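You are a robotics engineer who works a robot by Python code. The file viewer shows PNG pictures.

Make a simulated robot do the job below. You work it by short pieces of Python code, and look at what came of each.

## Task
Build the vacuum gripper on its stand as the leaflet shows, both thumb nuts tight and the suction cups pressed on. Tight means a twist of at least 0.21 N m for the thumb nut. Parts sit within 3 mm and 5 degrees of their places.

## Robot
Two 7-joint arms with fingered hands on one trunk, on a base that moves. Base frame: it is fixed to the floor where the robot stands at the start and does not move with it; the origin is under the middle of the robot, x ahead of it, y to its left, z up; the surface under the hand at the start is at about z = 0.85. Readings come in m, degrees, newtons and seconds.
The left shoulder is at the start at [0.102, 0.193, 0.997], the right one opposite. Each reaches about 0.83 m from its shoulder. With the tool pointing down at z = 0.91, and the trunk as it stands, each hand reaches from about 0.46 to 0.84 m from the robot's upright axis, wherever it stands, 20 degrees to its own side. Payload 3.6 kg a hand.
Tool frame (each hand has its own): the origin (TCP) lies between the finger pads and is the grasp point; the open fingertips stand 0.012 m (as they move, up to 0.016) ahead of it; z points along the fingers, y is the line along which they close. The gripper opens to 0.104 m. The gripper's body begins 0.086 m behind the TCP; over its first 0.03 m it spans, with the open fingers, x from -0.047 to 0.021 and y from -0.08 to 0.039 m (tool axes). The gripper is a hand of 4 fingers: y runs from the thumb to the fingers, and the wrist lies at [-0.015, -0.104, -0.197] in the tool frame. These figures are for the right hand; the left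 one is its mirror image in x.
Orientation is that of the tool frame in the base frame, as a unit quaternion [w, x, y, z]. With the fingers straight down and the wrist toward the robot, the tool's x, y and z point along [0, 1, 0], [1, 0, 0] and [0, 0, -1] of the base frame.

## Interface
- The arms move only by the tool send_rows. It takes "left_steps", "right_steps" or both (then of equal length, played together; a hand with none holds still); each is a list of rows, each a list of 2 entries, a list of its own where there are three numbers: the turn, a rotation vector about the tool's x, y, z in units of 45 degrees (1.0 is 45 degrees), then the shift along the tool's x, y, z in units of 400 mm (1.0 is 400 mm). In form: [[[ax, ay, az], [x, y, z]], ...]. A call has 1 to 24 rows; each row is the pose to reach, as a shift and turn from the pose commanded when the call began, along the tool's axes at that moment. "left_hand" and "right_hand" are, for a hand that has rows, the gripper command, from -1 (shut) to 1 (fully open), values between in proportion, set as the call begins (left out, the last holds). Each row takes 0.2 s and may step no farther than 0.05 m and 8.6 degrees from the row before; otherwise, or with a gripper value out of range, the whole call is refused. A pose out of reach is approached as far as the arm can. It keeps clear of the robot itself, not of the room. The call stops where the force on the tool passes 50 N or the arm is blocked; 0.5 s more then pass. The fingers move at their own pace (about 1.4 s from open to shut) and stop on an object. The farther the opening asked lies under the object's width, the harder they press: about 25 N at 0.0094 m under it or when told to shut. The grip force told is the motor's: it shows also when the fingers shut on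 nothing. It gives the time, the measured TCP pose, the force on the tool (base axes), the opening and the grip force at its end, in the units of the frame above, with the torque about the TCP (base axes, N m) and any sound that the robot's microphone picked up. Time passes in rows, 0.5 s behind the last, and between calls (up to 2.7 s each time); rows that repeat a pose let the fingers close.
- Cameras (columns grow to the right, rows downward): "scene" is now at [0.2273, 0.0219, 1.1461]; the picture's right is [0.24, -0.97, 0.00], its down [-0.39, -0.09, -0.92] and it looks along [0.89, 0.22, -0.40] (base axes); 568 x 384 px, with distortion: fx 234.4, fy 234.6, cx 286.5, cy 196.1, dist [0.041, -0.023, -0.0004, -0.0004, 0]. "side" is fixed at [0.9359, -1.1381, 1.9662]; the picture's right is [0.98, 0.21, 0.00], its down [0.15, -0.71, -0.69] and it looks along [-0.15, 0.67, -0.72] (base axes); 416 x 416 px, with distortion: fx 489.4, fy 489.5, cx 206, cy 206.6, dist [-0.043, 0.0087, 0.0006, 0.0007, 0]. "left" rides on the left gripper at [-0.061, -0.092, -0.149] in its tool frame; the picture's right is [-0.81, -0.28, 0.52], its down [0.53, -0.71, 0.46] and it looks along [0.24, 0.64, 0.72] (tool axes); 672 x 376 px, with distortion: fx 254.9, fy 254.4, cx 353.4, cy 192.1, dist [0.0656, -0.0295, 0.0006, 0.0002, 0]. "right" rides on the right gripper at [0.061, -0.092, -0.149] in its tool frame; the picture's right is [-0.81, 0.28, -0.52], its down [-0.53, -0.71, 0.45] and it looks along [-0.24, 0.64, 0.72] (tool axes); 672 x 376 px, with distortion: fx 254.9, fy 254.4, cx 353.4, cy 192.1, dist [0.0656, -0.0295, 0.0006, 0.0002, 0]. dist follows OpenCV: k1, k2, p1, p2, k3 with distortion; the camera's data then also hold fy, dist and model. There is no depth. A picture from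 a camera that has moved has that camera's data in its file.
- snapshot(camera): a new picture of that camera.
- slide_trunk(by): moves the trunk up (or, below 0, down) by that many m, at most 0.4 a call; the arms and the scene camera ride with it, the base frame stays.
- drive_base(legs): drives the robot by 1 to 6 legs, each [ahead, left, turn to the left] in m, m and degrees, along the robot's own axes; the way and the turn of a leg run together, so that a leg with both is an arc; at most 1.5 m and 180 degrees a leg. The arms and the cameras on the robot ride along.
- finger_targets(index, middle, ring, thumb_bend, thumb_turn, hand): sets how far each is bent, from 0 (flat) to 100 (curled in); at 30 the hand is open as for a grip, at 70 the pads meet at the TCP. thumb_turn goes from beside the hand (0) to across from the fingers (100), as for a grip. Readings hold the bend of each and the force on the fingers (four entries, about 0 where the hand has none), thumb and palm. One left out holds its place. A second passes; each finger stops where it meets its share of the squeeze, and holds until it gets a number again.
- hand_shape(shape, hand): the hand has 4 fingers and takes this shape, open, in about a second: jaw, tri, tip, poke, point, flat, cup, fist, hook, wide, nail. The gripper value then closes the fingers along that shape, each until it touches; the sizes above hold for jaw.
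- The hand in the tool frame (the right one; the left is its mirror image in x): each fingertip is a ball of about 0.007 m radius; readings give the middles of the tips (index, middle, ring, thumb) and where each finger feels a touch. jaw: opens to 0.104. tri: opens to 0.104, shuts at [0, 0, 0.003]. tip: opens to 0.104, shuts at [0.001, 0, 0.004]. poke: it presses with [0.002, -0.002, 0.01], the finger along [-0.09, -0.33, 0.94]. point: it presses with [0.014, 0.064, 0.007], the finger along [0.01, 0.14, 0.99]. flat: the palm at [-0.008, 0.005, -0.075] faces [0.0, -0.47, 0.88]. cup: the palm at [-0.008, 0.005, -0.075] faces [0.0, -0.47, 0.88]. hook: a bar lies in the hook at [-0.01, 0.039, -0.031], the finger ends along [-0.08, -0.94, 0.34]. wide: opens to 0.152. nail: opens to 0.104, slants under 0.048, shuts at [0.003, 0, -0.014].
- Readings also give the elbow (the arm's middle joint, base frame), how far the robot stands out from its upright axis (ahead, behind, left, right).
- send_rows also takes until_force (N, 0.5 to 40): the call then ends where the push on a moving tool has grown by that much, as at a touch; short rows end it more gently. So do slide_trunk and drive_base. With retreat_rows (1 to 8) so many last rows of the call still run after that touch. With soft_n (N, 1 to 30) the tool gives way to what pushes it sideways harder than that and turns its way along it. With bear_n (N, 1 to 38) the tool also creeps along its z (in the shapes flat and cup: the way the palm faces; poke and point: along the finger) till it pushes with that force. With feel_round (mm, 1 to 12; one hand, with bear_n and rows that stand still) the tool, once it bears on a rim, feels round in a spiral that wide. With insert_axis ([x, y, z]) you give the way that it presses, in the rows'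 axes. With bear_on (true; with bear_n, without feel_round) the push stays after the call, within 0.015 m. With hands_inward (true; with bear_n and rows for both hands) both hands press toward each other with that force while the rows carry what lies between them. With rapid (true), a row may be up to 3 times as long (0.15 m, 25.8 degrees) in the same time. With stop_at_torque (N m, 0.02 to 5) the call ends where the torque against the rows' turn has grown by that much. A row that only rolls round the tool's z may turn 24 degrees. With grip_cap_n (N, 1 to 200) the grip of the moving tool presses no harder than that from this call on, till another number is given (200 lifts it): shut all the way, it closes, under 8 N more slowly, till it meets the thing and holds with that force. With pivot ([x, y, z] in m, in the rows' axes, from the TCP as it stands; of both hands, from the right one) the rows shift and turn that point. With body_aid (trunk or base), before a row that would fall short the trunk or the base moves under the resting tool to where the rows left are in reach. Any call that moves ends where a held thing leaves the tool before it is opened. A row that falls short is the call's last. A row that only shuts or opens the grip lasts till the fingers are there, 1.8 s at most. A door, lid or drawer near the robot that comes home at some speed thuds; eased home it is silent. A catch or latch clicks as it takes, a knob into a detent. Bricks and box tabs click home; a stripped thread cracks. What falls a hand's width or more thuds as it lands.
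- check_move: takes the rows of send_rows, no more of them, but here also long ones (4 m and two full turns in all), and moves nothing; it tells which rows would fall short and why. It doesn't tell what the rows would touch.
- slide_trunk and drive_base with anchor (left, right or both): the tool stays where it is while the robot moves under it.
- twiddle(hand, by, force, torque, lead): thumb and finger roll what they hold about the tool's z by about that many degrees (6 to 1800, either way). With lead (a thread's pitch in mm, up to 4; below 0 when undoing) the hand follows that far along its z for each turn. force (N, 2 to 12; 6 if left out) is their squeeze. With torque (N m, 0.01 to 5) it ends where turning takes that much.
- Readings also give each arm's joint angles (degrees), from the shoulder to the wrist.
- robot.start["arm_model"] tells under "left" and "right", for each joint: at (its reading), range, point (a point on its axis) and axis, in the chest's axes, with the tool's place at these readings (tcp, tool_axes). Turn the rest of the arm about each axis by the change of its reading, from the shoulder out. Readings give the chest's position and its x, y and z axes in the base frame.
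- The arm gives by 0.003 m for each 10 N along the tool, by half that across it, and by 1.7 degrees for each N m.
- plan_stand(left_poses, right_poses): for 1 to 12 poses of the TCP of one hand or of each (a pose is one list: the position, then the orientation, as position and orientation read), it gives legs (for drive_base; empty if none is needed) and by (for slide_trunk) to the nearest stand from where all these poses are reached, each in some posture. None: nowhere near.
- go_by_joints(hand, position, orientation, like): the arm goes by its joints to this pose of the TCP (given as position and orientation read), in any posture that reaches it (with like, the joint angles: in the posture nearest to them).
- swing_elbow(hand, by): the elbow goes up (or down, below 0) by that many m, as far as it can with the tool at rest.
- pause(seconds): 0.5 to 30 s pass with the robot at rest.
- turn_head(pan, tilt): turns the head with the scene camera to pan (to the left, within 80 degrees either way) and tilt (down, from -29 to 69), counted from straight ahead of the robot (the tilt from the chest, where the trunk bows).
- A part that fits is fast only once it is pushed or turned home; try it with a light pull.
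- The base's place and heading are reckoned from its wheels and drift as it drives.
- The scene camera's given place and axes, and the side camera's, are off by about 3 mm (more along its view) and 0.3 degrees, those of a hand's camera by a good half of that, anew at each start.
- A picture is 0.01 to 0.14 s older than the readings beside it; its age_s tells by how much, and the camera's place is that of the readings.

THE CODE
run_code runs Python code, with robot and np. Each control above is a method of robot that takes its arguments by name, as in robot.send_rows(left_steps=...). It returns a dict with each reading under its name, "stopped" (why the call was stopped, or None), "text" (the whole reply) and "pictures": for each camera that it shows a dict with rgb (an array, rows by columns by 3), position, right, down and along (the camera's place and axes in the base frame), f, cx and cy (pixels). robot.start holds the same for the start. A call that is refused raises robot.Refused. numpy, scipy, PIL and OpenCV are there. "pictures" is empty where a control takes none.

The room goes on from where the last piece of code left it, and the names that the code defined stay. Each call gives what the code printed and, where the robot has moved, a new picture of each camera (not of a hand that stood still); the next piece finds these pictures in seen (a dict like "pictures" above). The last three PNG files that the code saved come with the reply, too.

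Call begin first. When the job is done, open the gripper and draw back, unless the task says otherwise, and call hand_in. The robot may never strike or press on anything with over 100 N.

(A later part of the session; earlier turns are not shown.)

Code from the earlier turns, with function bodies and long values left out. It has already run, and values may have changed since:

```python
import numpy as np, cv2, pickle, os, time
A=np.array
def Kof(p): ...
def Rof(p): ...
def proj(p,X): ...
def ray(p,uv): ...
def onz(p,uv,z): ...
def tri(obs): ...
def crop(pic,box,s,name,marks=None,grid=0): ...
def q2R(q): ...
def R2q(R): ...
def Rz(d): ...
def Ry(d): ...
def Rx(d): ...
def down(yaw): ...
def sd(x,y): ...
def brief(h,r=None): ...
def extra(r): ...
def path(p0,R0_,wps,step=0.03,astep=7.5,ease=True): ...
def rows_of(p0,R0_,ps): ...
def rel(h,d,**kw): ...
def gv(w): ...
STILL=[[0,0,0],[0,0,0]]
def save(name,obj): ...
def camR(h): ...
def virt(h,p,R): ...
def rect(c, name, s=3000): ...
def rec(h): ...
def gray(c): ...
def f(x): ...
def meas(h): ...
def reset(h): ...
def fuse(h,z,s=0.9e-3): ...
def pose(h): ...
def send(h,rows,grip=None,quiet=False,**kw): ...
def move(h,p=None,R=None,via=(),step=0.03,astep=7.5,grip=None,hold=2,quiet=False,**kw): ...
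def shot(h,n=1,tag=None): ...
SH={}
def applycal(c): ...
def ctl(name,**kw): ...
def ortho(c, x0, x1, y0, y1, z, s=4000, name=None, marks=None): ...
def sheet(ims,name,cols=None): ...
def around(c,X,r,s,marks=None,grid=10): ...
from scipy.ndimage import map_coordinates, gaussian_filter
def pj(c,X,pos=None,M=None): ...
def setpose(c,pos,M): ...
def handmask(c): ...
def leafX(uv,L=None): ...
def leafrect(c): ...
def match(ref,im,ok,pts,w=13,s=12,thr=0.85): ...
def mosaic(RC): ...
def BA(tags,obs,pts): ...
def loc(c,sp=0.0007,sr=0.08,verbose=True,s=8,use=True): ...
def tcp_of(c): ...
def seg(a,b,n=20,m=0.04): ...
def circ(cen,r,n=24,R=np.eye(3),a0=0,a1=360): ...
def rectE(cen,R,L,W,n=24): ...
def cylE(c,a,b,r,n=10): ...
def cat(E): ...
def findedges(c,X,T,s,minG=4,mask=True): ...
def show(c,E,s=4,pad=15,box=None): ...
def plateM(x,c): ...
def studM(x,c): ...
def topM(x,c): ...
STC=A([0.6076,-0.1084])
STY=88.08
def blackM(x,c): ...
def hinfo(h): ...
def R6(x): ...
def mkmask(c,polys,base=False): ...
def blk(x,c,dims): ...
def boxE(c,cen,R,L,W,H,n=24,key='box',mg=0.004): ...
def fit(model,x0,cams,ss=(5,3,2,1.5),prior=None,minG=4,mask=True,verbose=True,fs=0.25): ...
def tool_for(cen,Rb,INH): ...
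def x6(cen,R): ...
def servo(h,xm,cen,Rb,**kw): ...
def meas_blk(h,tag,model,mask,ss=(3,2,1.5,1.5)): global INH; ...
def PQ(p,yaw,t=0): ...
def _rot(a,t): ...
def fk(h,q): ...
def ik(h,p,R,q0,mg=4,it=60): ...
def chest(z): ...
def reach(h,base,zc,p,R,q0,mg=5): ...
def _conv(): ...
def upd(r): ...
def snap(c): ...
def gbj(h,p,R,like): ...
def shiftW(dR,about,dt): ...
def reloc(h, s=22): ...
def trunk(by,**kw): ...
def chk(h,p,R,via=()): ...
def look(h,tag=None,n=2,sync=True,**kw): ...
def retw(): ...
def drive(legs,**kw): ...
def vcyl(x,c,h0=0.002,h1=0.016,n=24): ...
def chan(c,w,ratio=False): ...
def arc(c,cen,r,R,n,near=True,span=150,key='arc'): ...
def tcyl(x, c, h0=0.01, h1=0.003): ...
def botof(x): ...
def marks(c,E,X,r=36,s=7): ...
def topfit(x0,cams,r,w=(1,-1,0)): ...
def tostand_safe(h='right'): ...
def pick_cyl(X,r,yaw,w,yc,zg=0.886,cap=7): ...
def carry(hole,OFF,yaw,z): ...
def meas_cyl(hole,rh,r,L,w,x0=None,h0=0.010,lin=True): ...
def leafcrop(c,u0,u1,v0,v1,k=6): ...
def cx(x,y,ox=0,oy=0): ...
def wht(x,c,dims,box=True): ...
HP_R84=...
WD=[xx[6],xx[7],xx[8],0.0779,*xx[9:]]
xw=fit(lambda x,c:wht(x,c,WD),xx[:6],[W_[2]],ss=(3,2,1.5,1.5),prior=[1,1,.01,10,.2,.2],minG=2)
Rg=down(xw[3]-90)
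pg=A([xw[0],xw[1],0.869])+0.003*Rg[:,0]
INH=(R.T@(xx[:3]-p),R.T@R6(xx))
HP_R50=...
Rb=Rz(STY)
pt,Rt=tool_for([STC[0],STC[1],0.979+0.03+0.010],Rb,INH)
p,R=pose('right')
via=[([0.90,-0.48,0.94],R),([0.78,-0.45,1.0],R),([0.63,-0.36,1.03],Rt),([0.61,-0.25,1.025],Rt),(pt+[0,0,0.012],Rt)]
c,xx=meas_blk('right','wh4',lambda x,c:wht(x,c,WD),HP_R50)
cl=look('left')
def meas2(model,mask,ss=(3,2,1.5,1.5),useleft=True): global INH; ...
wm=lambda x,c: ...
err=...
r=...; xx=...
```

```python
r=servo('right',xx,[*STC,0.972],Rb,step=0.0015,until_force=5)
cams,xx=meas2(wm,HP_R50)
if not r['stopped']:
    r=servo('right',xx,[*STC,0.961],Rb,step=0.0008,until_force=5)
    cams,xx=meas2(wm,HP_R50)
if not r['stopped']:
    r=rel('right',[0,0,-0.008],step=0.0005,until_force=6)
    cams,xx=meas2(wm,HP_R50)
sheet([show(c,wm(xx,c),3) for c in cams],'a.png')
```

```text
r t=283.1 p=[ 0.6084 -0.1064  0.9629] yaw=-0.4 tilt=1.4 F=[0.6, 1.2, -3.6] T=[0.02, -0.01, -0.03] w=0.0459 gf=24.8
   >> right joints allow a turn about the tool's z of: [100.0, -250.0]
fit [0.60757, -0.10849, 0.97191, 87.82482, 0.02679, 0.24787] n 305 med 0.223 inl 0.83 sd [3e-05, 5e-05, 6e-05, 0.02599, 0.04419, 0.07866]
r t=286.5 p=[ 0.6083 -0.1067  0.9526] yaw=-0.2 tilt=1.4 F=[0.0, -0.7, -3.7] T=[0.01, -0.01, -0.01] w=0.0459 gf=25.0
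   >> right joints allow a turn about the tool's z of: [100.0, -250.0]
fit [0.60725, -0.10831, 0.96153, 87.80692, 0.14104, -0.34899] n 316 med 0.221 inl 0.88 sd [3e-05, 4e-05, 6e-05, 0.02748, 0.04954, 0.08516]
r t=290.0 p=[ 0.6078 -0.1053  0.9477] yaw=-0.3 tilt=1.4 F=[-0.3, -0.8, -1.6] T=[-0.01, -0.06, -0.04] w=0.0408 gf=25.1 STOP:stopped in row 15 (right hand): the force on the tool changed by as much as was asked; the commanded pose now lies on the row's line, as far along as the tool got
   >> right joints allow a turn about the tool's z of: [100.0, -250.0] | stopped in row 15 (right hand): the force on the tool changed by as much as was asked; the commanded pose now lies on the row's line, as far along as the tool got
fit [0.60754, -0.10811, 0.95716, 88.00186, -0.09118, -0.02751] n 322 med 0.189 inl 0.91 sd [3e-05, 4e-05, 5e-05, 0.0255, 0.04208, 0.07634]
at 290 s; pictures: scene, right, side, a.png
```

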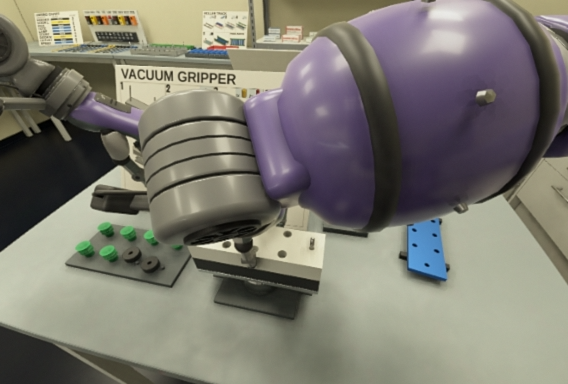

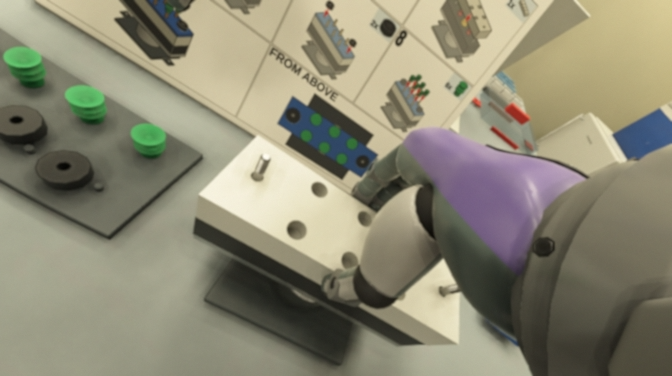

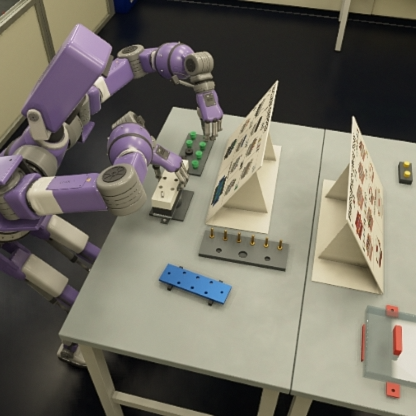

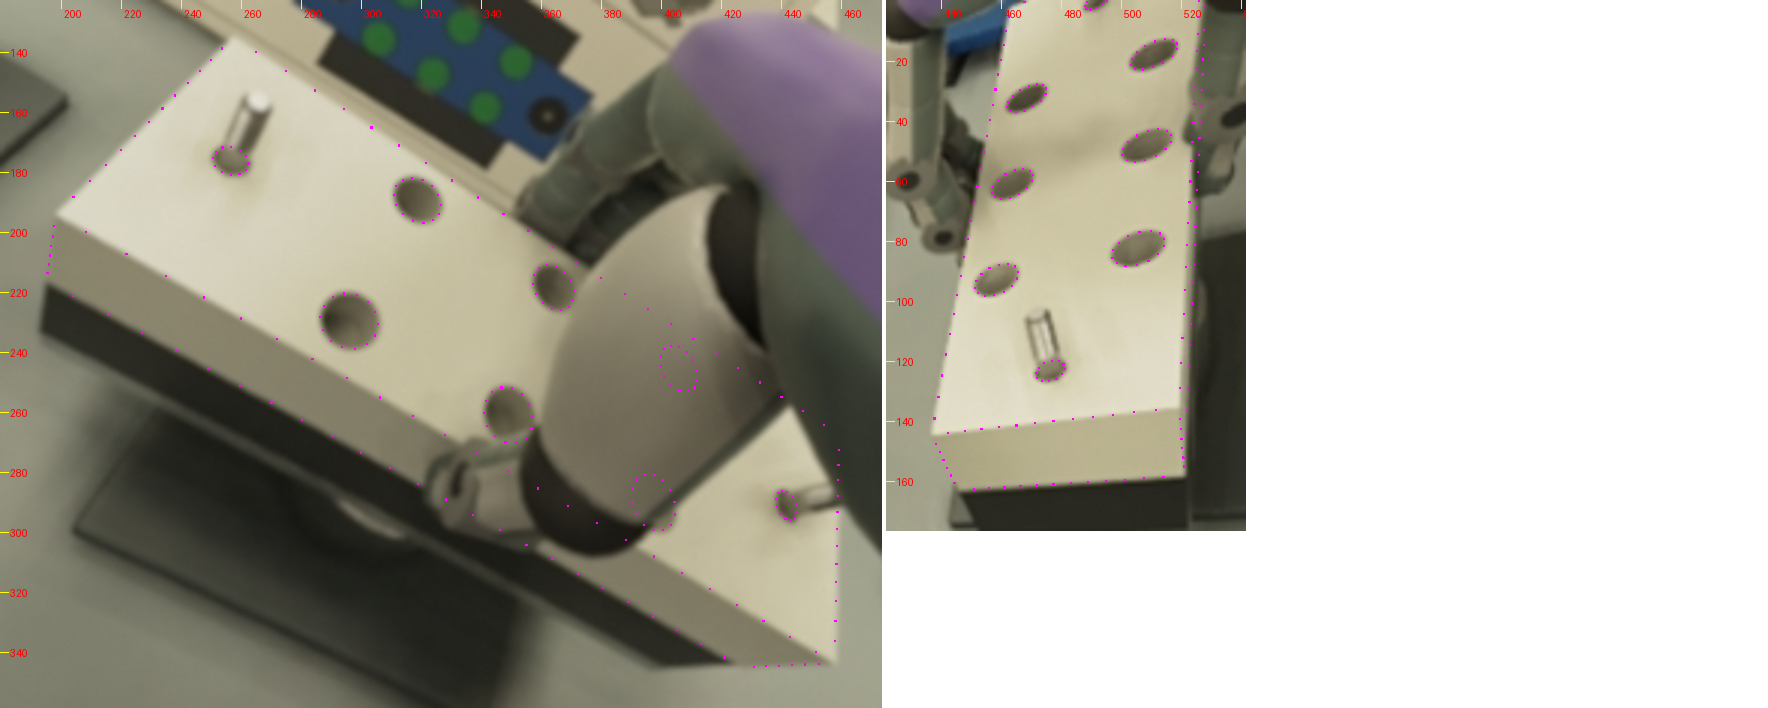

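```python
send('right',[STILL]*6,grip=gv(0.084))
rel('right',[0,0,0.085],step=0.01)
move('right',[0.62,-0.19,1.035],down(10))
rel('left',[0,-0.03,0.015])
c=look('right'); cl=look('left'); mkmask(c,[HP_R84]); mkmask(cl,[],True)
XW=fit(wm,[*STC,0.9572,STY,0,0],[c,cl],ss=(2,1.5,1.5),minG=2)
move('right',[0.68,-0.26,1.02],down(15))
ctl('hand_shape',shape='tip',hand='right'); send('right',[STILL]*7,grip=gv(0.022),quiet=True); hinfo('right')
TUB=[A([0.7600+0.0403*i,-0.2235-0.0003*i,0.8970]) for i in range(6)]
move('right',TUB[0]+[0,0,0.028],down(20),via=[([0.74,-0.24,0.97],down(20))])
c=look('right','tb0')
marks(c,[circ(TUB[0],0.0032)],TUB[0]-[0,0,0.015],45,10).save('a.png')
```

```text
r t=292.3 p=[ 0.6079 -0.1061  0.9487] yaw=-0.3 tilt=1.4 F=[0.2, 0.0, 0.0] T=[-0.01, 0.02, -0.02] w=0.0855 gf=0.0
   >> right joints allow a turn about the tool's z of: [100.0, -250.0]
r t=294.6 p=[ 0.6079 -0.1063  1.0336] yaw=-0.4 tilt=1.4 F=[0.0, 0.5, 0.0] T=[-0.03, -0.02, 0.01] w=0.0855 gf=0.0
   >> right joints allow a turn about the tool's z of: [100.0, -240.0]
r t=295.8 p=[ 0.6202 -0.1898  1.0352] yaw=10.3 tilt=0.1 F=[-0.1, -0.8, -0.4] T=[-0.02, -0.01, -0.05] w=0.0855 gf=0.2
   >> right joints allow a turn about the tool's z of: [110.0, -230.0]
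l t=296.8 p=[0.6798 0.0535 1.0033] yaw=-55.2 tilt=0.1 F=[0.8, 0.0, -0.5] T=[0.01, -0.02, 0.01] w=0.01 gf=0.0
   >> left joints allow a turn about the tool's z of: [150.0, -190.0]
loc right 53 dp [-0.02  0.44  0.21] dr [ 0.12 -0.03  0.05] res 0.042 sd [0.24 0.24 0.27]
loc left 28 dp [-0.28 -0.4  -0.1 ] dr [ 0.09 -0.01  0.01] res 0.043 sd [0.17 0.26 0.22]
fit [0.60774, -0.10821, 0.95681, 88.0588, -0.13634, -0.2145] n 415 med 0.186 inl 0.87 sd [2e-05, 4e-05, 5e-05, 0.025, 0.04197, 0.09095]
r t=298.1 p=[ 0.68   -0.26    1.0198] yaw=15.2 tilt=0.3 F=[-0.4, 0.2, -0.4] T=[-0.01, -0.01, -0.02] w=0.0855 gf=0.1
   >> right joints allow a turn about the tool's z of: [150.0, -210.0]
  tips [[0.0009, 0.0169, 0.0035], [-0.0083, -0.0041, -0.0461], [-0.0258, -0.0067, -0.0549], [-0.0003, -0.0194, 0.0034]] ff [0.0, 0.1, 0.1, 0.1, 0.0, 0.0] bend [62.0, 93.0, 95.0, 61.0, 100.0]
r t=303.7 p=[ 0.7595 -0.2235  0.9243] yaw=20.0 tilt=0.1 F=[-0.3, 0.1, -0.1] T=[0.0, -0.03, 0.01] w=0.0229 gf=0.1
   >> right joints allow a turn about the tool's z of: [150.0, -140.0]
loc right 19 dp [-0.02  0.36 -0.34] dr [-0.   -0.06 -0.  ] res 0.034 sd [0.2  0.11 0.14]
at 304 s; pictures: scene, right, left, side, a.png
```

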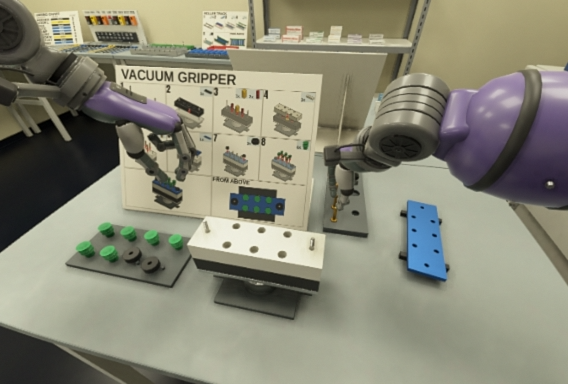

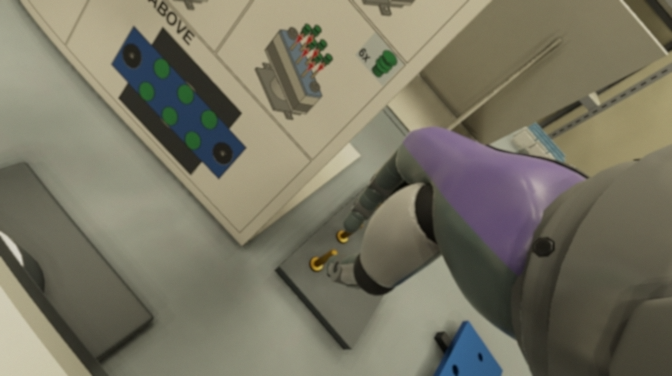

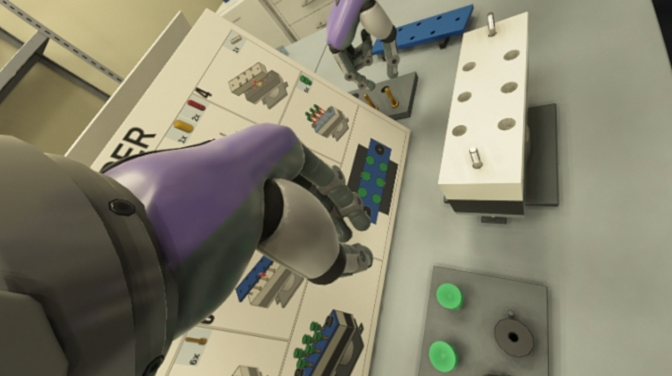

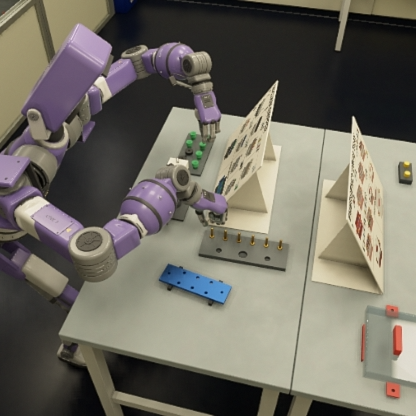

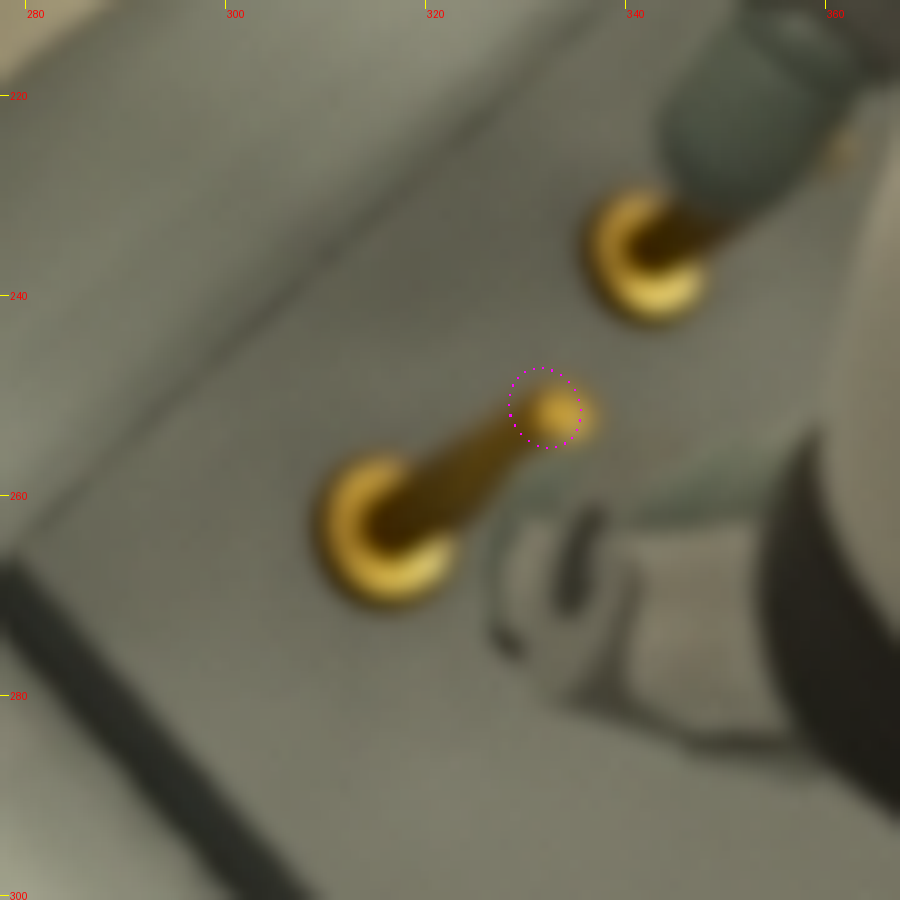

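```python
cl=look('left','tbl'); 
HP_TIP=[[672,135],[600,168],[510,138],[440,120],[405,125],[390,148],[368,175],[341,220],[345,232],[364,236],[356,252],[330,256],[324,262],[325,280],[380,298],[440,262],[475,315],[520,350],[525,376],[672,376]]
mkmask(SH['tb0'],[HP_TIP])
def tubeM(x,c):
    # x,y,ztop,r stem,zcollar,r collar
    return [circ(x[:3],x[3]-0.0003,14)]+cylE(c,[x[0],x[1],x[2]-0.004],[x[0],x[1],x[4]+0.012],x[3],8)+[arc(c,A([x[0],x[1],x[4]]),x[5],np.eye(3),20,True,260)]
cams=[chan(SH[t],[1,0,-1]) for t in['tr0','tr4','tb0','ls1','ls2','ls4','ls3']]
for k in cams[3:]: mkmask(k,[])
XT=[]
for i in range(2):
    x=fit(tubeM,[TUB[i][0],TUB[i][1]-0.0007,0.8975,0.003,0.863,0.0057],cams,ss=(2.5,2,1.5,1.5),minG=3); XT.append(x)
sheet([marks(k,tubeM(XT[0],k),XT[0][:3]-[0,0,0.015],25,9) for k in cams],'a.png',4)
```

```text
loc left 28 dp [0.12 0.52 0.23] dr [ 0.09 -0.01  0.04] res 0.041 sd [0.16 0.25 0.22]
fit [0.75971, -0.22508, 0.8984, 0.00305, 0.86523, 0.00609] n 333 med 0.168 inl 0.91 sd [5e-05, 3e-05, 0.00012, 3e-05, 0.00011, 4e-05]
fit [0.79957, -0.22529, 0.89886, 0.00298, 0.86518, 0.00615] n 314 med 0.147 inl 0.92 sd [7e-05, 3e-05, 0.00011, 3e-05, 0.00011, 4e-05]
at 304 s; pictures: a.png
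```

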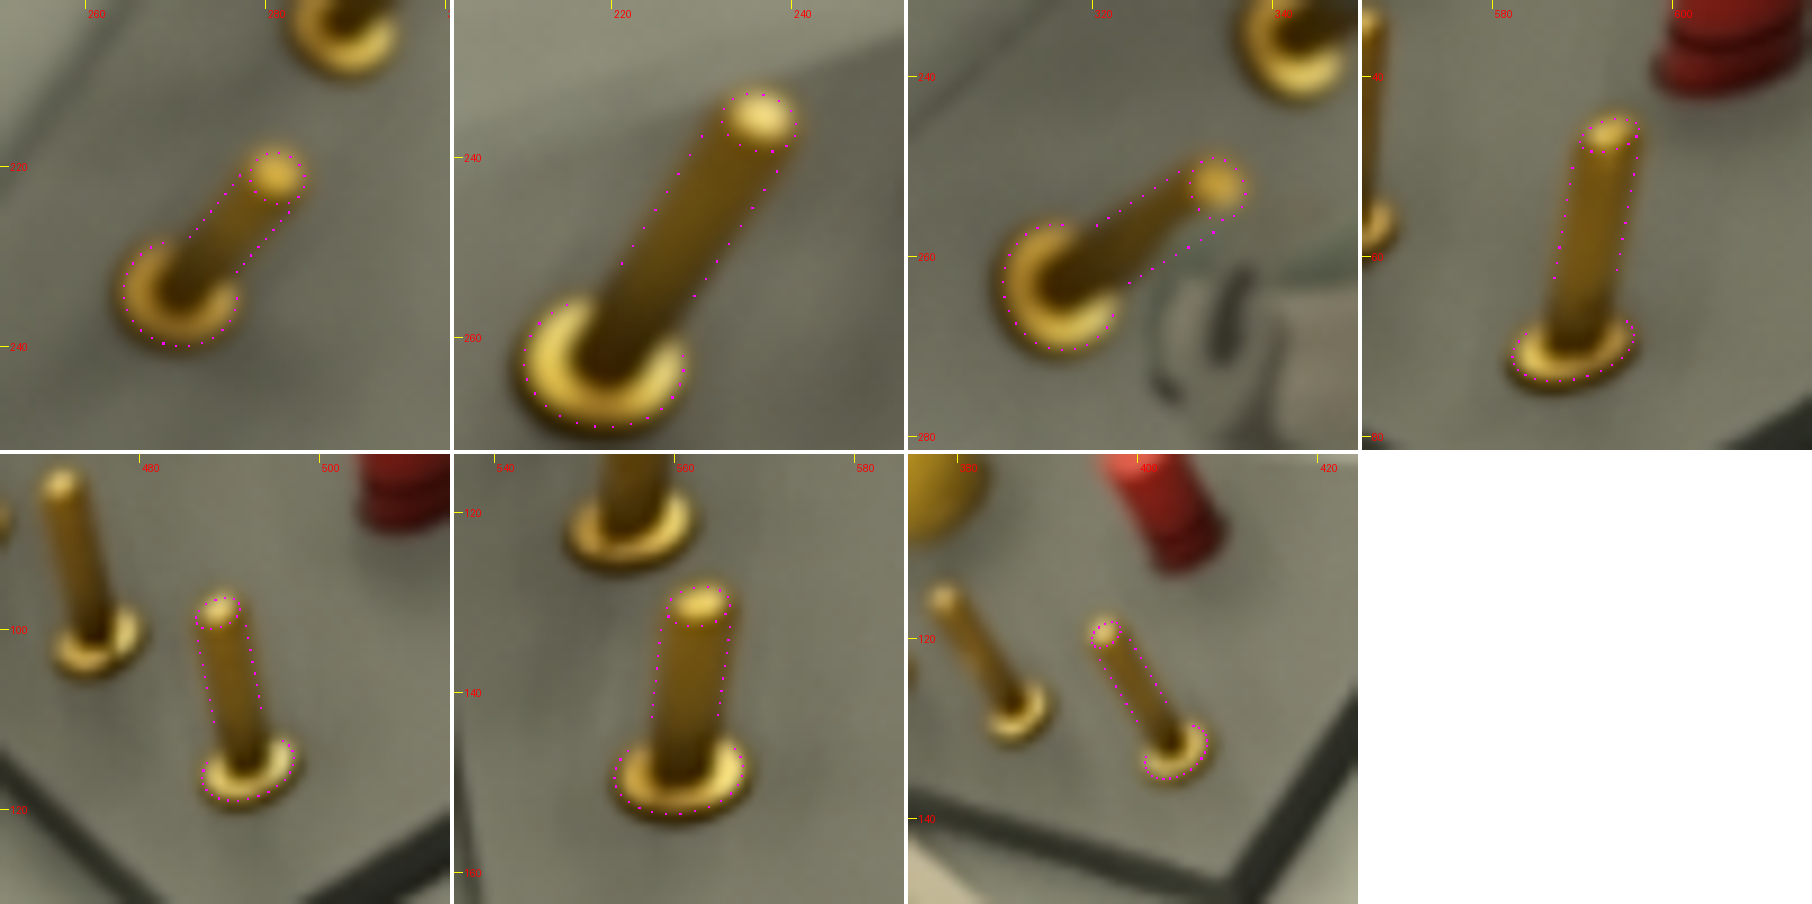

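```python
TUB=[A([0.7597+0.040*i,-0.2251-0.0003*i,0.8986]) for i in range(6)]
PIN=A([0.0003,-0.001,0]); ZG=0.8935
def tubefit(c,X,mask=HP_TIP):
    mkmask(c,[mask]); k=chan(c,[1,0,-1])
    return fit(lambda x,c:tubeM([x[0],x[1],x[2],0.003,x[2]-0.0334,0.0061],c),X,[k],ss=(3,2,1.5,1.5),prior=[.003,.003,.0004],minG=3)
def tubeE(x,c): return tubeM([x[0],x[1],x[2],0.003,x[2]-0.0334,0.0061],c)
x=tubefit(SH['tb0'],TUB[0]); Rg=down(20); pg=A([x[0],x[1],ZG])-Rg@PIN
move('right',pg+[0,0,0.02],Rg,step=0.005,quiet=True)
r=move('right',pg,Rg,step=0.004,until_force=2); assert not r['stopped']
c1=look('right'); x1=tubefit(c1,x); p,R=tcp_of(c1); print('in hand before',R.T@(x1-p))
send('right',[STILL]*10,grip=-1,grip_cap_n=5); hinfo('right')
c2=look('right'); l2=look('left')
rel('right',[0,0,0.025],step=0.002); hinfo('right')
c3=look('right'); l3=look('left')
sheet([marks(c1,tubeE(x1,c1),x1-[0,0,0.015],30,8),marks(c2,tubeE(x1,c2),x1-[0,0,0.015],30,8),marks(c3,tubeE(x1+[0,0,0.025],c3),x1+[0,0,0.01],30,8),marks(l2,tubeE(x1,l2),x1-[0,0,0.015],30,8),marks(l3,tubeE(x1+[0,0,0.025],l3),x1+[0,0,0.01],30,8)],'a.png',3)
```

```text
fit [0.7598, -0.22506, 0.89843] n 42 med 0.081 inl 0.93 sd [0.00018, 7e-05, 0.00033]
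r t=306.6 p=[ 0.7609 -0.225   0.8934] yaw=20.0 tilt=0.1 F=[0.1, 0.4, 0.1] T=[0.02, 0.04, 0.01] w=0.0229 gf=0.0
   >> right joints allow a turn about the tool's z of: [150.0, -140.0]
loc right 8 dp [-0.44  0.09 -0.24] dr [ 0.1  -0.01  0.04] res 0.077 sd [0.25 0.15 0.18]
fit [0.7598, -0.22493, 0.89817] n 45 med 0.194 inl 0.78 sd [0.00021, 7e-05, 0.00033]
in hand before [ 0.0006 -0.0008 -0.0048]
r t=309.8 p=[ 0.7607 -0.2252  0.8934] yaw=20.0 tilt=0.1 F=[-0.1, 0.0, 0.1] T=[0.02, 0.0, -0.01] w=0.0036 gf=5.4
   >> right joints allow a turn about the tool's z of: [150.0, -140.0]
  tips [[0.0009, 0.0094, 0.0029], [-0.0087, -0.0016, -0.0565], [-0.025, -0.0046, -0.0641], [0.0, -0.0094, 0.003]] ff [4.6, 0.0, 0.0, 0.0, 4.6, 0.0] bend [68.0, 100.0, 100.0, 69.0, 100.0]
loc right 8 dp [-0.35  0.27 -0.15] dr [ 0.1  -0.02  0.04] res 0.062 sd [0.25 0.15 0.18]
loc left 28 dp [-0.29  0.15  0.06] dr [ 0.07 -0.03  0.02] res 0.037 sd [0.16 0.25 0.22]
r t=313.0 p=[ 0.7607 -0.2251  0.9184] yaw=20.0 tilt=0.1 F=[-0.8, -0.2, -1.0] T=[0.01, 0.0, 0.02] w=0.0035 gf=5.3
   >> right joints allow a turn about the tool's z of: [150.0, -140.0]
  tips [[0.0009, 0.0094, 0.0029], [-0.0087, -0.0016, -0.0565], [-0.025, -0.0046, -0.0641], [-0.0001, -0.0076, 0.0029]] ff [4.8, 0.0, 0.1, 0.1, 4.8, 0.1] bend [68.0, 100.0, 100.0, 69.0, 100.0]
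loc right 16 dp [ 0.53  0.18 -0.05] dr [ 0.02 -0.09 -0.  ] res 0.044 sd [0.2  0.13 0.15]
loc left 28 dp [ 0.06 -0.08 -0.38] dr [ 0.08 -0.02  0.03] res 0.038 sd [0.16 0.25 0.22]
at 313 s; pictures: scene, right, side, a.png
```

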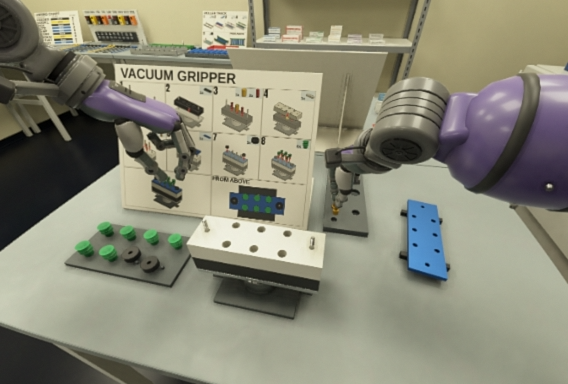

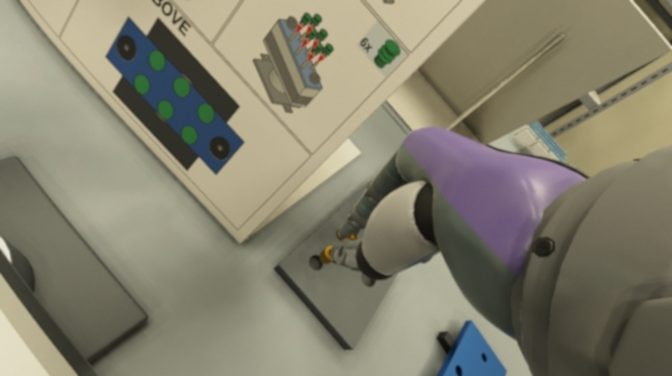

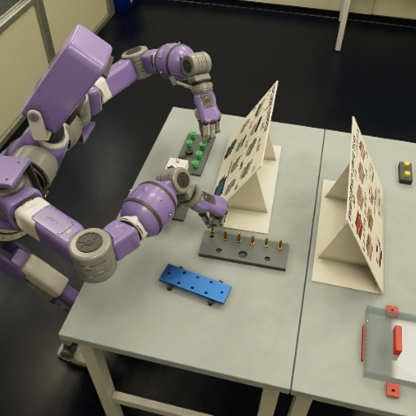

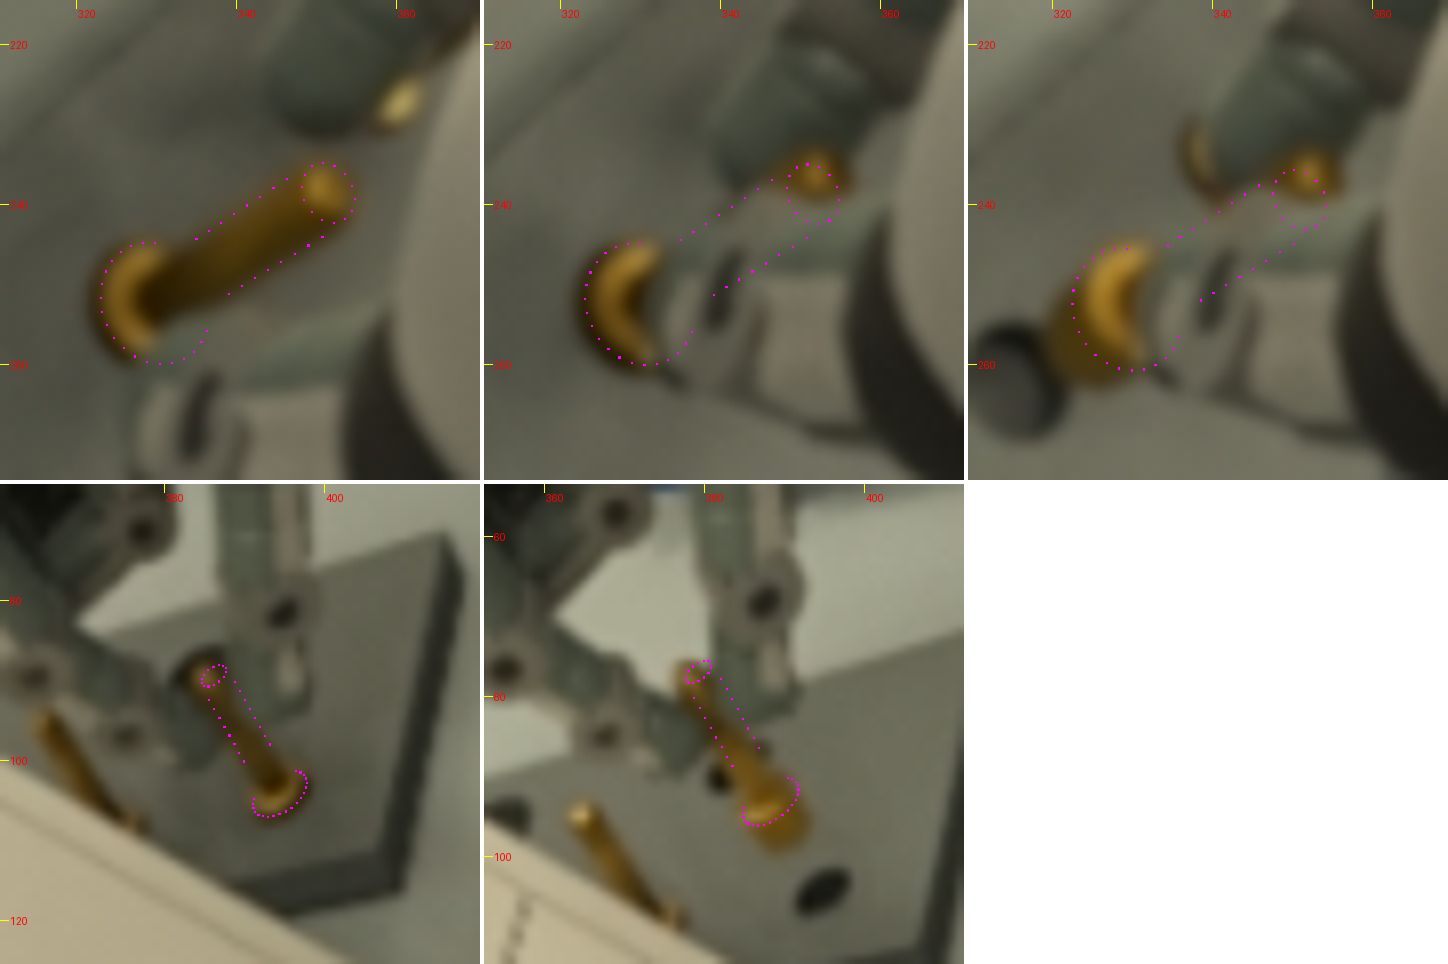

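```python
RW=Rz(XW[3]); WC=A([XW[0],XW[1],0.957])
HOLES=[WC+RW@A([a,b,0]) for a in(-0.04,0,0.04) for b in(-0.018,0.018)]
print(A(HOLES))
LC=0.010; RC_=0.0058
def tubeT(x,c,own=None):
    # x: collar top centre, tilts, collar length, collar radius
    R=Rx(x[3])@Ry(x[4]); o=A(x[:3]); z=R[:,2]; top=o+0.0334*z; bot=o-x[5]*z
    E=[arc(c,top,0.0027,R,8,False,170),arc(c,bot,x[6]-0.0003,R,12,True,160)]+cylE(c,o-0.001*z,bot+0.001*z,x[6],5)
    if c['name']=='left': E+=cylE(c,o+0.008*z,o+0.017*z,0.003,6)
    else: E+=[circ(o,x[6]-0.0002,6,R,*(np.degrees(np.arctan2(*(R.T@(c['position']-o))[1::-1]))+A([-130,-80])))]
    return E
def tbot(x): return A(x[:3])-(Rx(x[3])@Ry(x[4]))[:,2]*x[5]
HP_TC=[[672,135],[600,168],[510,138],[440,120],[405,125],[390,148],[368,175],[339,228],[341,240],[347,234],[350,230],[358,231],[359,239],[336,244],[331,252],[331,262],[340,275],[380,290],[440,262],[475,315],[520,350],[525,376],[672,376]]
def meas_tube(hole,x0=None,pl=0.0005,pr=0.0001):
    global TIN
    cr=look('right',verbose=False); cl=look('left',verbose=False); p,R=tcp_of(cr); mkmask(cr,[HP_TC]); mkmask(cl,[])
    cams=[chan(cr,[1,0,-1]),chan(cl,[1,0,-1])]
    z=R@TIN[1]; x0=[*(p+R@TIN[0]),-np.degrees(np.arcsin(z[1])),np.degrees(np.arcsin(z[0])),LC,RC_]
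    x=fit(tubeT,x0,cams,ss=(2.5,2,1.5,1.5),prior=[.001,.001,.001,2.5,2.5,pl,pr],minG=3)
    TIN=(R.T@(x[:3]-p),R.T@(Rx(x[3])@Ry(x[4]))[:,2])
    print('bottom',tbot(x),'d mm',1000*(hole-tbot(x)),'TIN',TIN)
    return x,[marks(c,tubeT(x,c)+[circ(hole,0.0061,24)],hole+[0,0,0.022],36,8) for c in(cr,cl)]
def carry_tube(hole,yaw=20,gap=0.007):
    p,R=pose('right'); Rt=down(yaw); pt=hole+[0,0,gap+LC]-Rt@TIN[0]
    via=[([p[0]-0.005,p[1]-0.015,0.955],R),([min(p[0]-0.02,0.76),-0.26,0.98],down(max(yaw,25))),([0.68,-0.24,1.035],Rt),([pt[0],pt[1],1.035],Rt)]
    assert chk('right',pt,Rt,via=via); r=move('right',pt,Rt,via=via,step=0.02); assert not r['stopped']
TIN=(A([0.0006,-0.0005,0.0285]),A([0,0.04,-1.]))
hole=HOLES[0]
carry_tube(hole)
x,ims=meas_tube(hole,pl=0.003,pr=0.0005); sheet(ims,'a.png')
```

```text
[[ 0.6244 -0.1488  0.957 ]
 [ 0.5884 -0.1476  0.957 ]
 [ 0.6257 -0.1088  0.957 ]
 [ 0.5898 -0.1076  0.957 ]
 [ 0.6271 -0.0688  0.957 ]
 [ 0.5911 -0.0676  0.957 ]]
every row is in reach
r t=316.9 p=[ 0.6247 -0.1496  1.0019] yaw=19.7 tilt=0.4 F=[-0.3, -0.5, -0.6] T=[0.05, 0.0, 0.0] w=0.0035 gf=2.8
   >> right joints allow a turn about the tool's z of: [130.0, -220.0]
fit [0.62341, -0.14996, 0.9741, -3.63801, 4.15693, 0.01089, 0.00526] n 79 med 0.14 inl 0.89 sd [6e-05, 8e-05, 0.0002, 0.28955, 0.27774, 0.00026, 6e-05]
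bottom [ 0.6226 -0.1507  0.9633] d mm [ 1.7583  1.8581 -6.2596] TIN (array([ 0.0005, -0.0015,  0.028 ]), array([ 0.0297,  0.0874, -0.9957]))
at 317 s; pictures: scene, right, side, a.png
```

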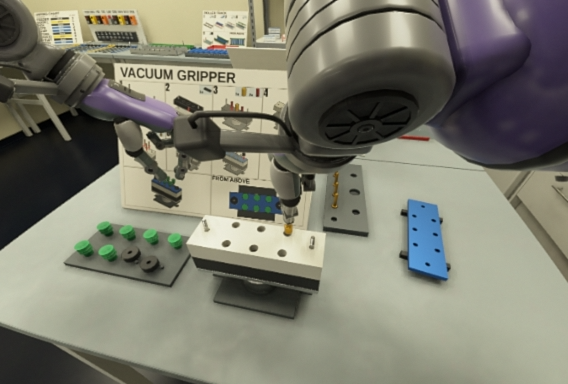

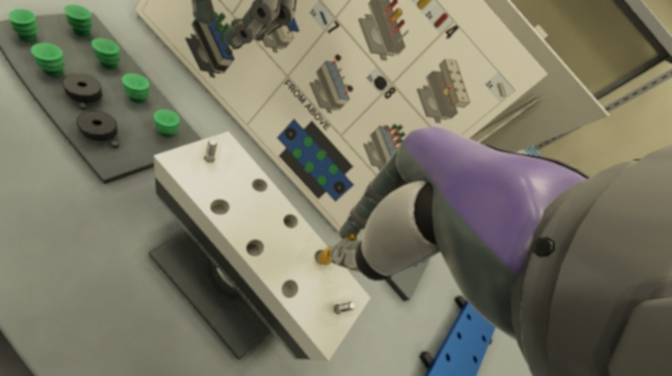

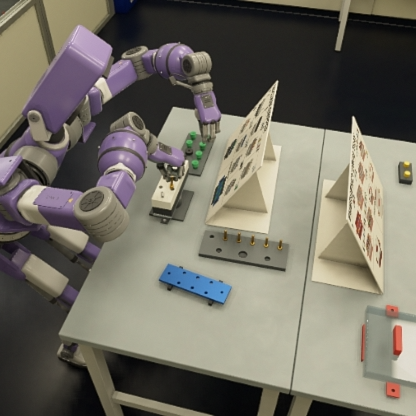

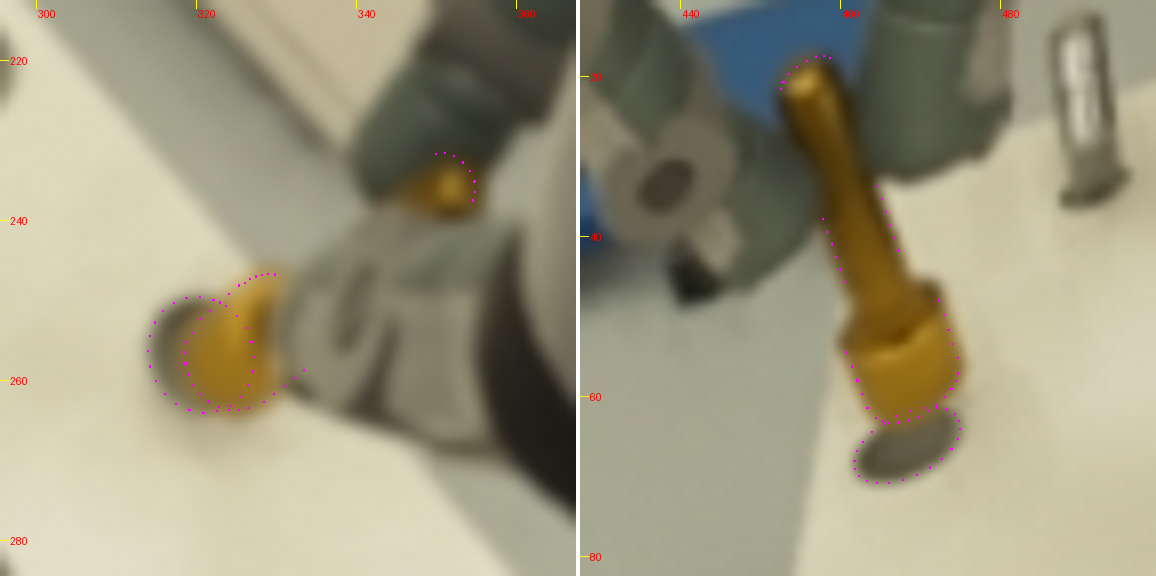

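```python
def mix(c):
    d=dict(c); f=gaussian_filter(c['rgb'].astype(float),(0.5,0.5,0)); d['_f']=np.stack([1.5*(f[...,0]-f[...,2]),f[...,2],f[...,1]*0.5],-1); return d
def meas_tube(hole,pl=0.0004,pr=0.0001):
    global TIN
    cr=look('right',verbose=False); cl=look('left',verbose=False); p,R=tcp_of(cr); mkmask(cr,[HP_TC]); mkmask(cl,[])
    cams=[mix(cr),mix(cl)]
    z=R@TIN[1]; x0=[*(p+R@TIN[0]),-np.degrees(np.arcsin(z[1])),np.degrees(np.arcsin(z[0])),LC,RC_]
    x=fit(tubeT,x0,cams,ss=(2.5,2,1.5,1.5),prior=[.0015,.0015,.001,3,3,pl,pr],minG=3)
    TIN=(R.T@(x[:3]-p),R.T@(Rx(x[3])@Ry(x[4]))[:,2])
    print('  d mm',1000*(hole-tbot(x)),'TIN',TIN)
    return x,[marks(c,tubeT(x,c)+[circ(hole,0.0061,24)],hole+[0,0,0.022],36,8) for c in(cr,cl)]
def servo_tube(x,hole,gap,gain=1.0,**kw):
    Rt=Rx(x[3]*gain)@Ry(x[4]*gain); dR=Rt.T; p,R=pose('right')
    return move('right',hole+[0,0,gap]+dR@(p-tbot(x)),dR@R,step=0.003,astep=2,quiet=True,**kw)
LC=0.0105;RC_=0.0056
x,ims0=meas_tube(hole,pl=0.002,pr=0.0005)
servo_tube(x,hole,0.004,0.9); brief('right')
x,ims=meas_tube(hole,pl=0.002,pr=0.0005); sheet(ims0+ims,'a.png',2)
```

```text
fit [0.62341, -0.15044, 0.97342, -2.03601, 4.69823, 0.01004, 0.00561] n 82 med 0.139 inl 0.91 sd [6e-05, 8e-05, 0.00018, 0.3228, 0.28826, 0.00023, 5e-05]
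  d mm [ 1.783   1.997  -6.4178] TIN (array([ 0.    , -0.0017,  0.0287]), array([ 0.0003,  0.0867, -0.9962]))
r t=318.1 p=[ 0.6238 -0.149   0.9998] yaw=20.2 tilt=4.5 F=[0.0, -0.4, -1.0] T=[-0.01, -0.01, -0.02] w=0.0054 gf=2.9
fit [0.62446, -0.14905, 0.97113, 0.14706, -1.28431, 0.01434, 0.00632] n 73 med 0.153 inl 0.82 sd [7e-05, 8e-05, 0.00016, 0.25875, 0.24493, 0.00023, 7e-05]
  d mm [-0.409   0.2235  0.2115] TIN (array([-0.001 , -0.0013,  0.0286]), array([ 0.0065,  0.0575, -0.9983]))
at 318 s; pictures: scene, right, side, a.png
```

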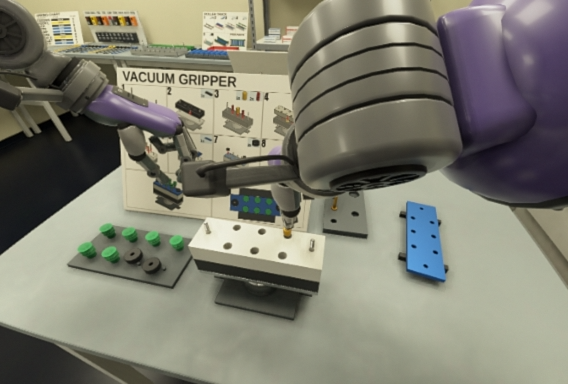

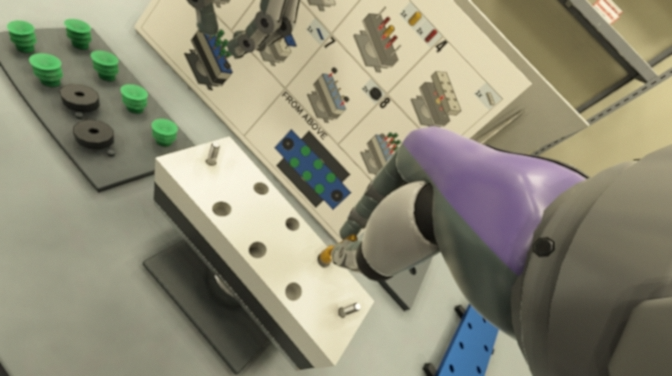

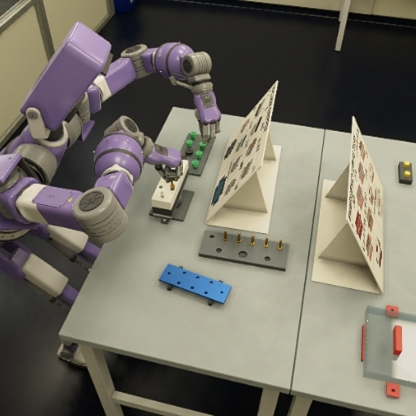

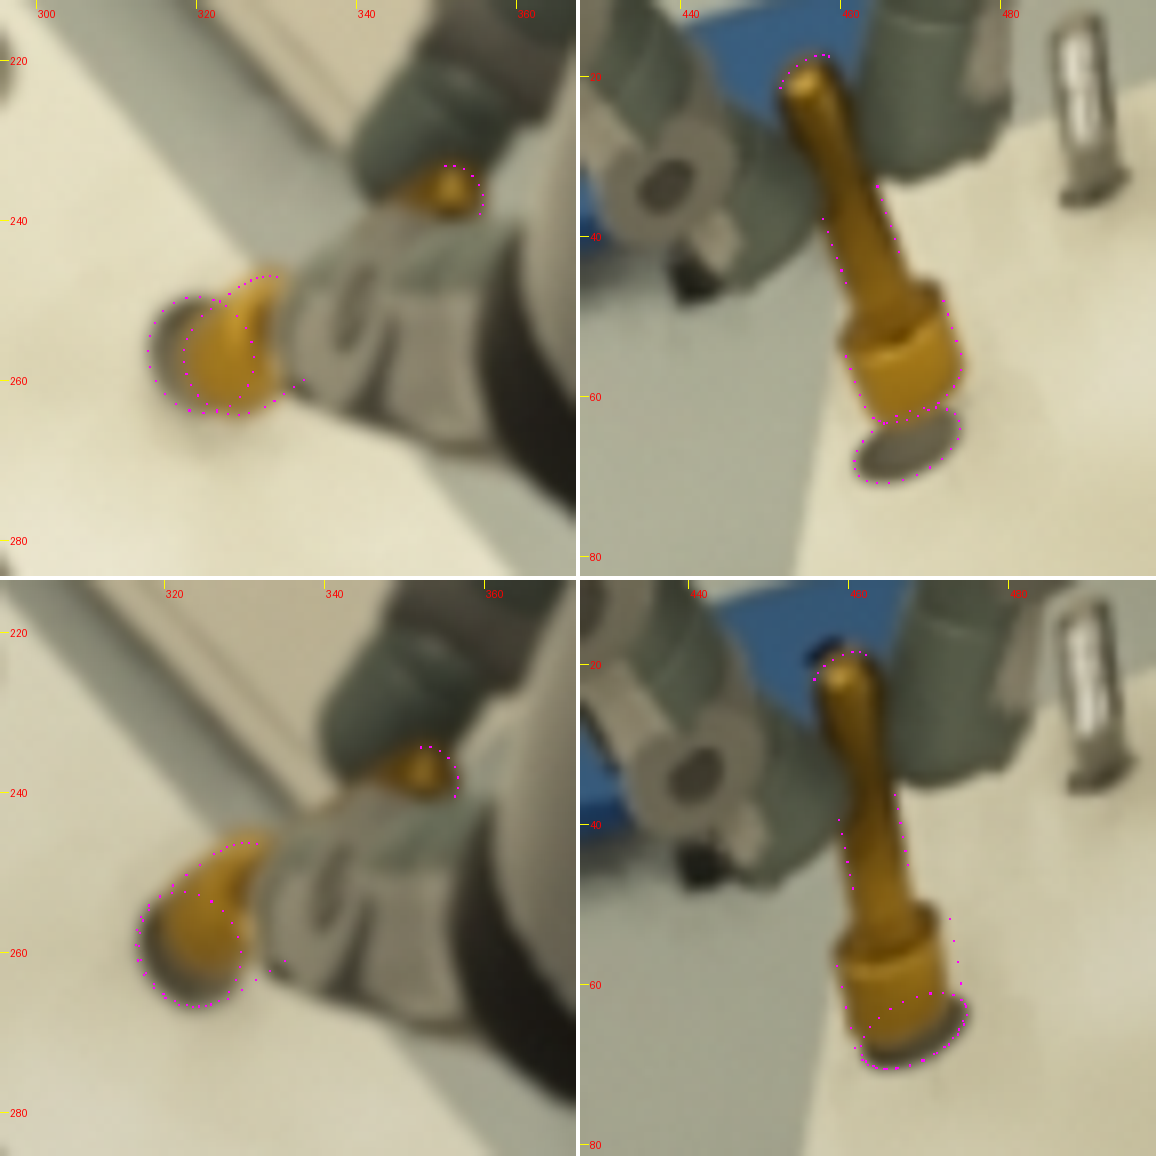

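```python
def brass(c):
    d=dict(c); f=gaussian_filter(c['rgb'].astype(float),(0.5,0.5,0)); g=np.clip(f[...,0]-1.25*f[...,2],0,None); d['_f']=np.repeat(g[...,None],3,-1); return d
def meas_tube(hole,pl=0.0002,pr=0.0001):
    global TIN
    cr=look('right',verbose=False); cl=look('left',verbose=False); p,R=tcp_of(cr); mkmask(cr,[HP_TC]); mkmask(cl,[])
    cams=[brass(cr),brass(cl)]
    z=R@TIN[1]; x0=[*(p+R@TIN[0]),-np.degrees(np.arcsin(z[1])),np.degrees(np.arcsin(z[0])),LC,RC_]
    x=fit(tubeT,x0,cams,ss=(2.5,2,1.5,1.5),prior=[.0015,.0015,.001,3,3,pl,pr],minG=3)
    TIN=(R.T@(x[:3]-p),R.T@(Rx(x[3])@Ry(x[4]))[:,2])
    print('  d mm',1000*(hole-tbot(x)),'TIN',TIN)
    return x,[marks(c,tubeT(x,c)+[circ(hole,0.0061,24)],hole+[0,0,0.022],36,8) for c in(cr,cl)]
LC=0.0103;RC_=0.0055
send('right',[STILL]*6,grip=-1,grip_cap_n=7); hinfo('right')
x,ims=meas_tube(hole,pl=0.0005,pr=0.0003); sheet(ims,'a.png',2)
```

```text
r t=319.3 p=[ 0.6232 -0.1485  0.9997] yaw=20.2 tilt=4.5 F=[0.2, 0.6, -0.5] T=[-0.02, 0.0, -0.01] w=0.0056 gf=3.2
   >> right joints allow a turn about the tool's z of: [120.0, -230.0]
  tips [[0.0009, 0.0094, 0.0029], [-0.0085, -0.0036, -0.0537], [-0.0254, -0.0063, -0.061], [-0.0002, -0.009, 0.0027]] ff [2.8, 0.0, 0.1, 0.0, 2.9, 0.0] bend [68.0, 97.0, 99.0, 68.0, 100.0]
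fit [0.62429, -0.14846, 0.97161, 0.61067, -0.93899, 0.01009, 0.00544] n 78 med 0.101 inl 0.87 sd [5e-05, 8e-05, 0.00016, 0.31482, 0.2628, 0.0002, 6e-05]
  d mm [-0.0769 -0.4461 -4.517 ] TIN (array([-0.0002, -0.0011,  0.0282]), array([-0.0031,  0.0598, -0.9982]))
at 319 s; pictures: scene, side, a.png
```

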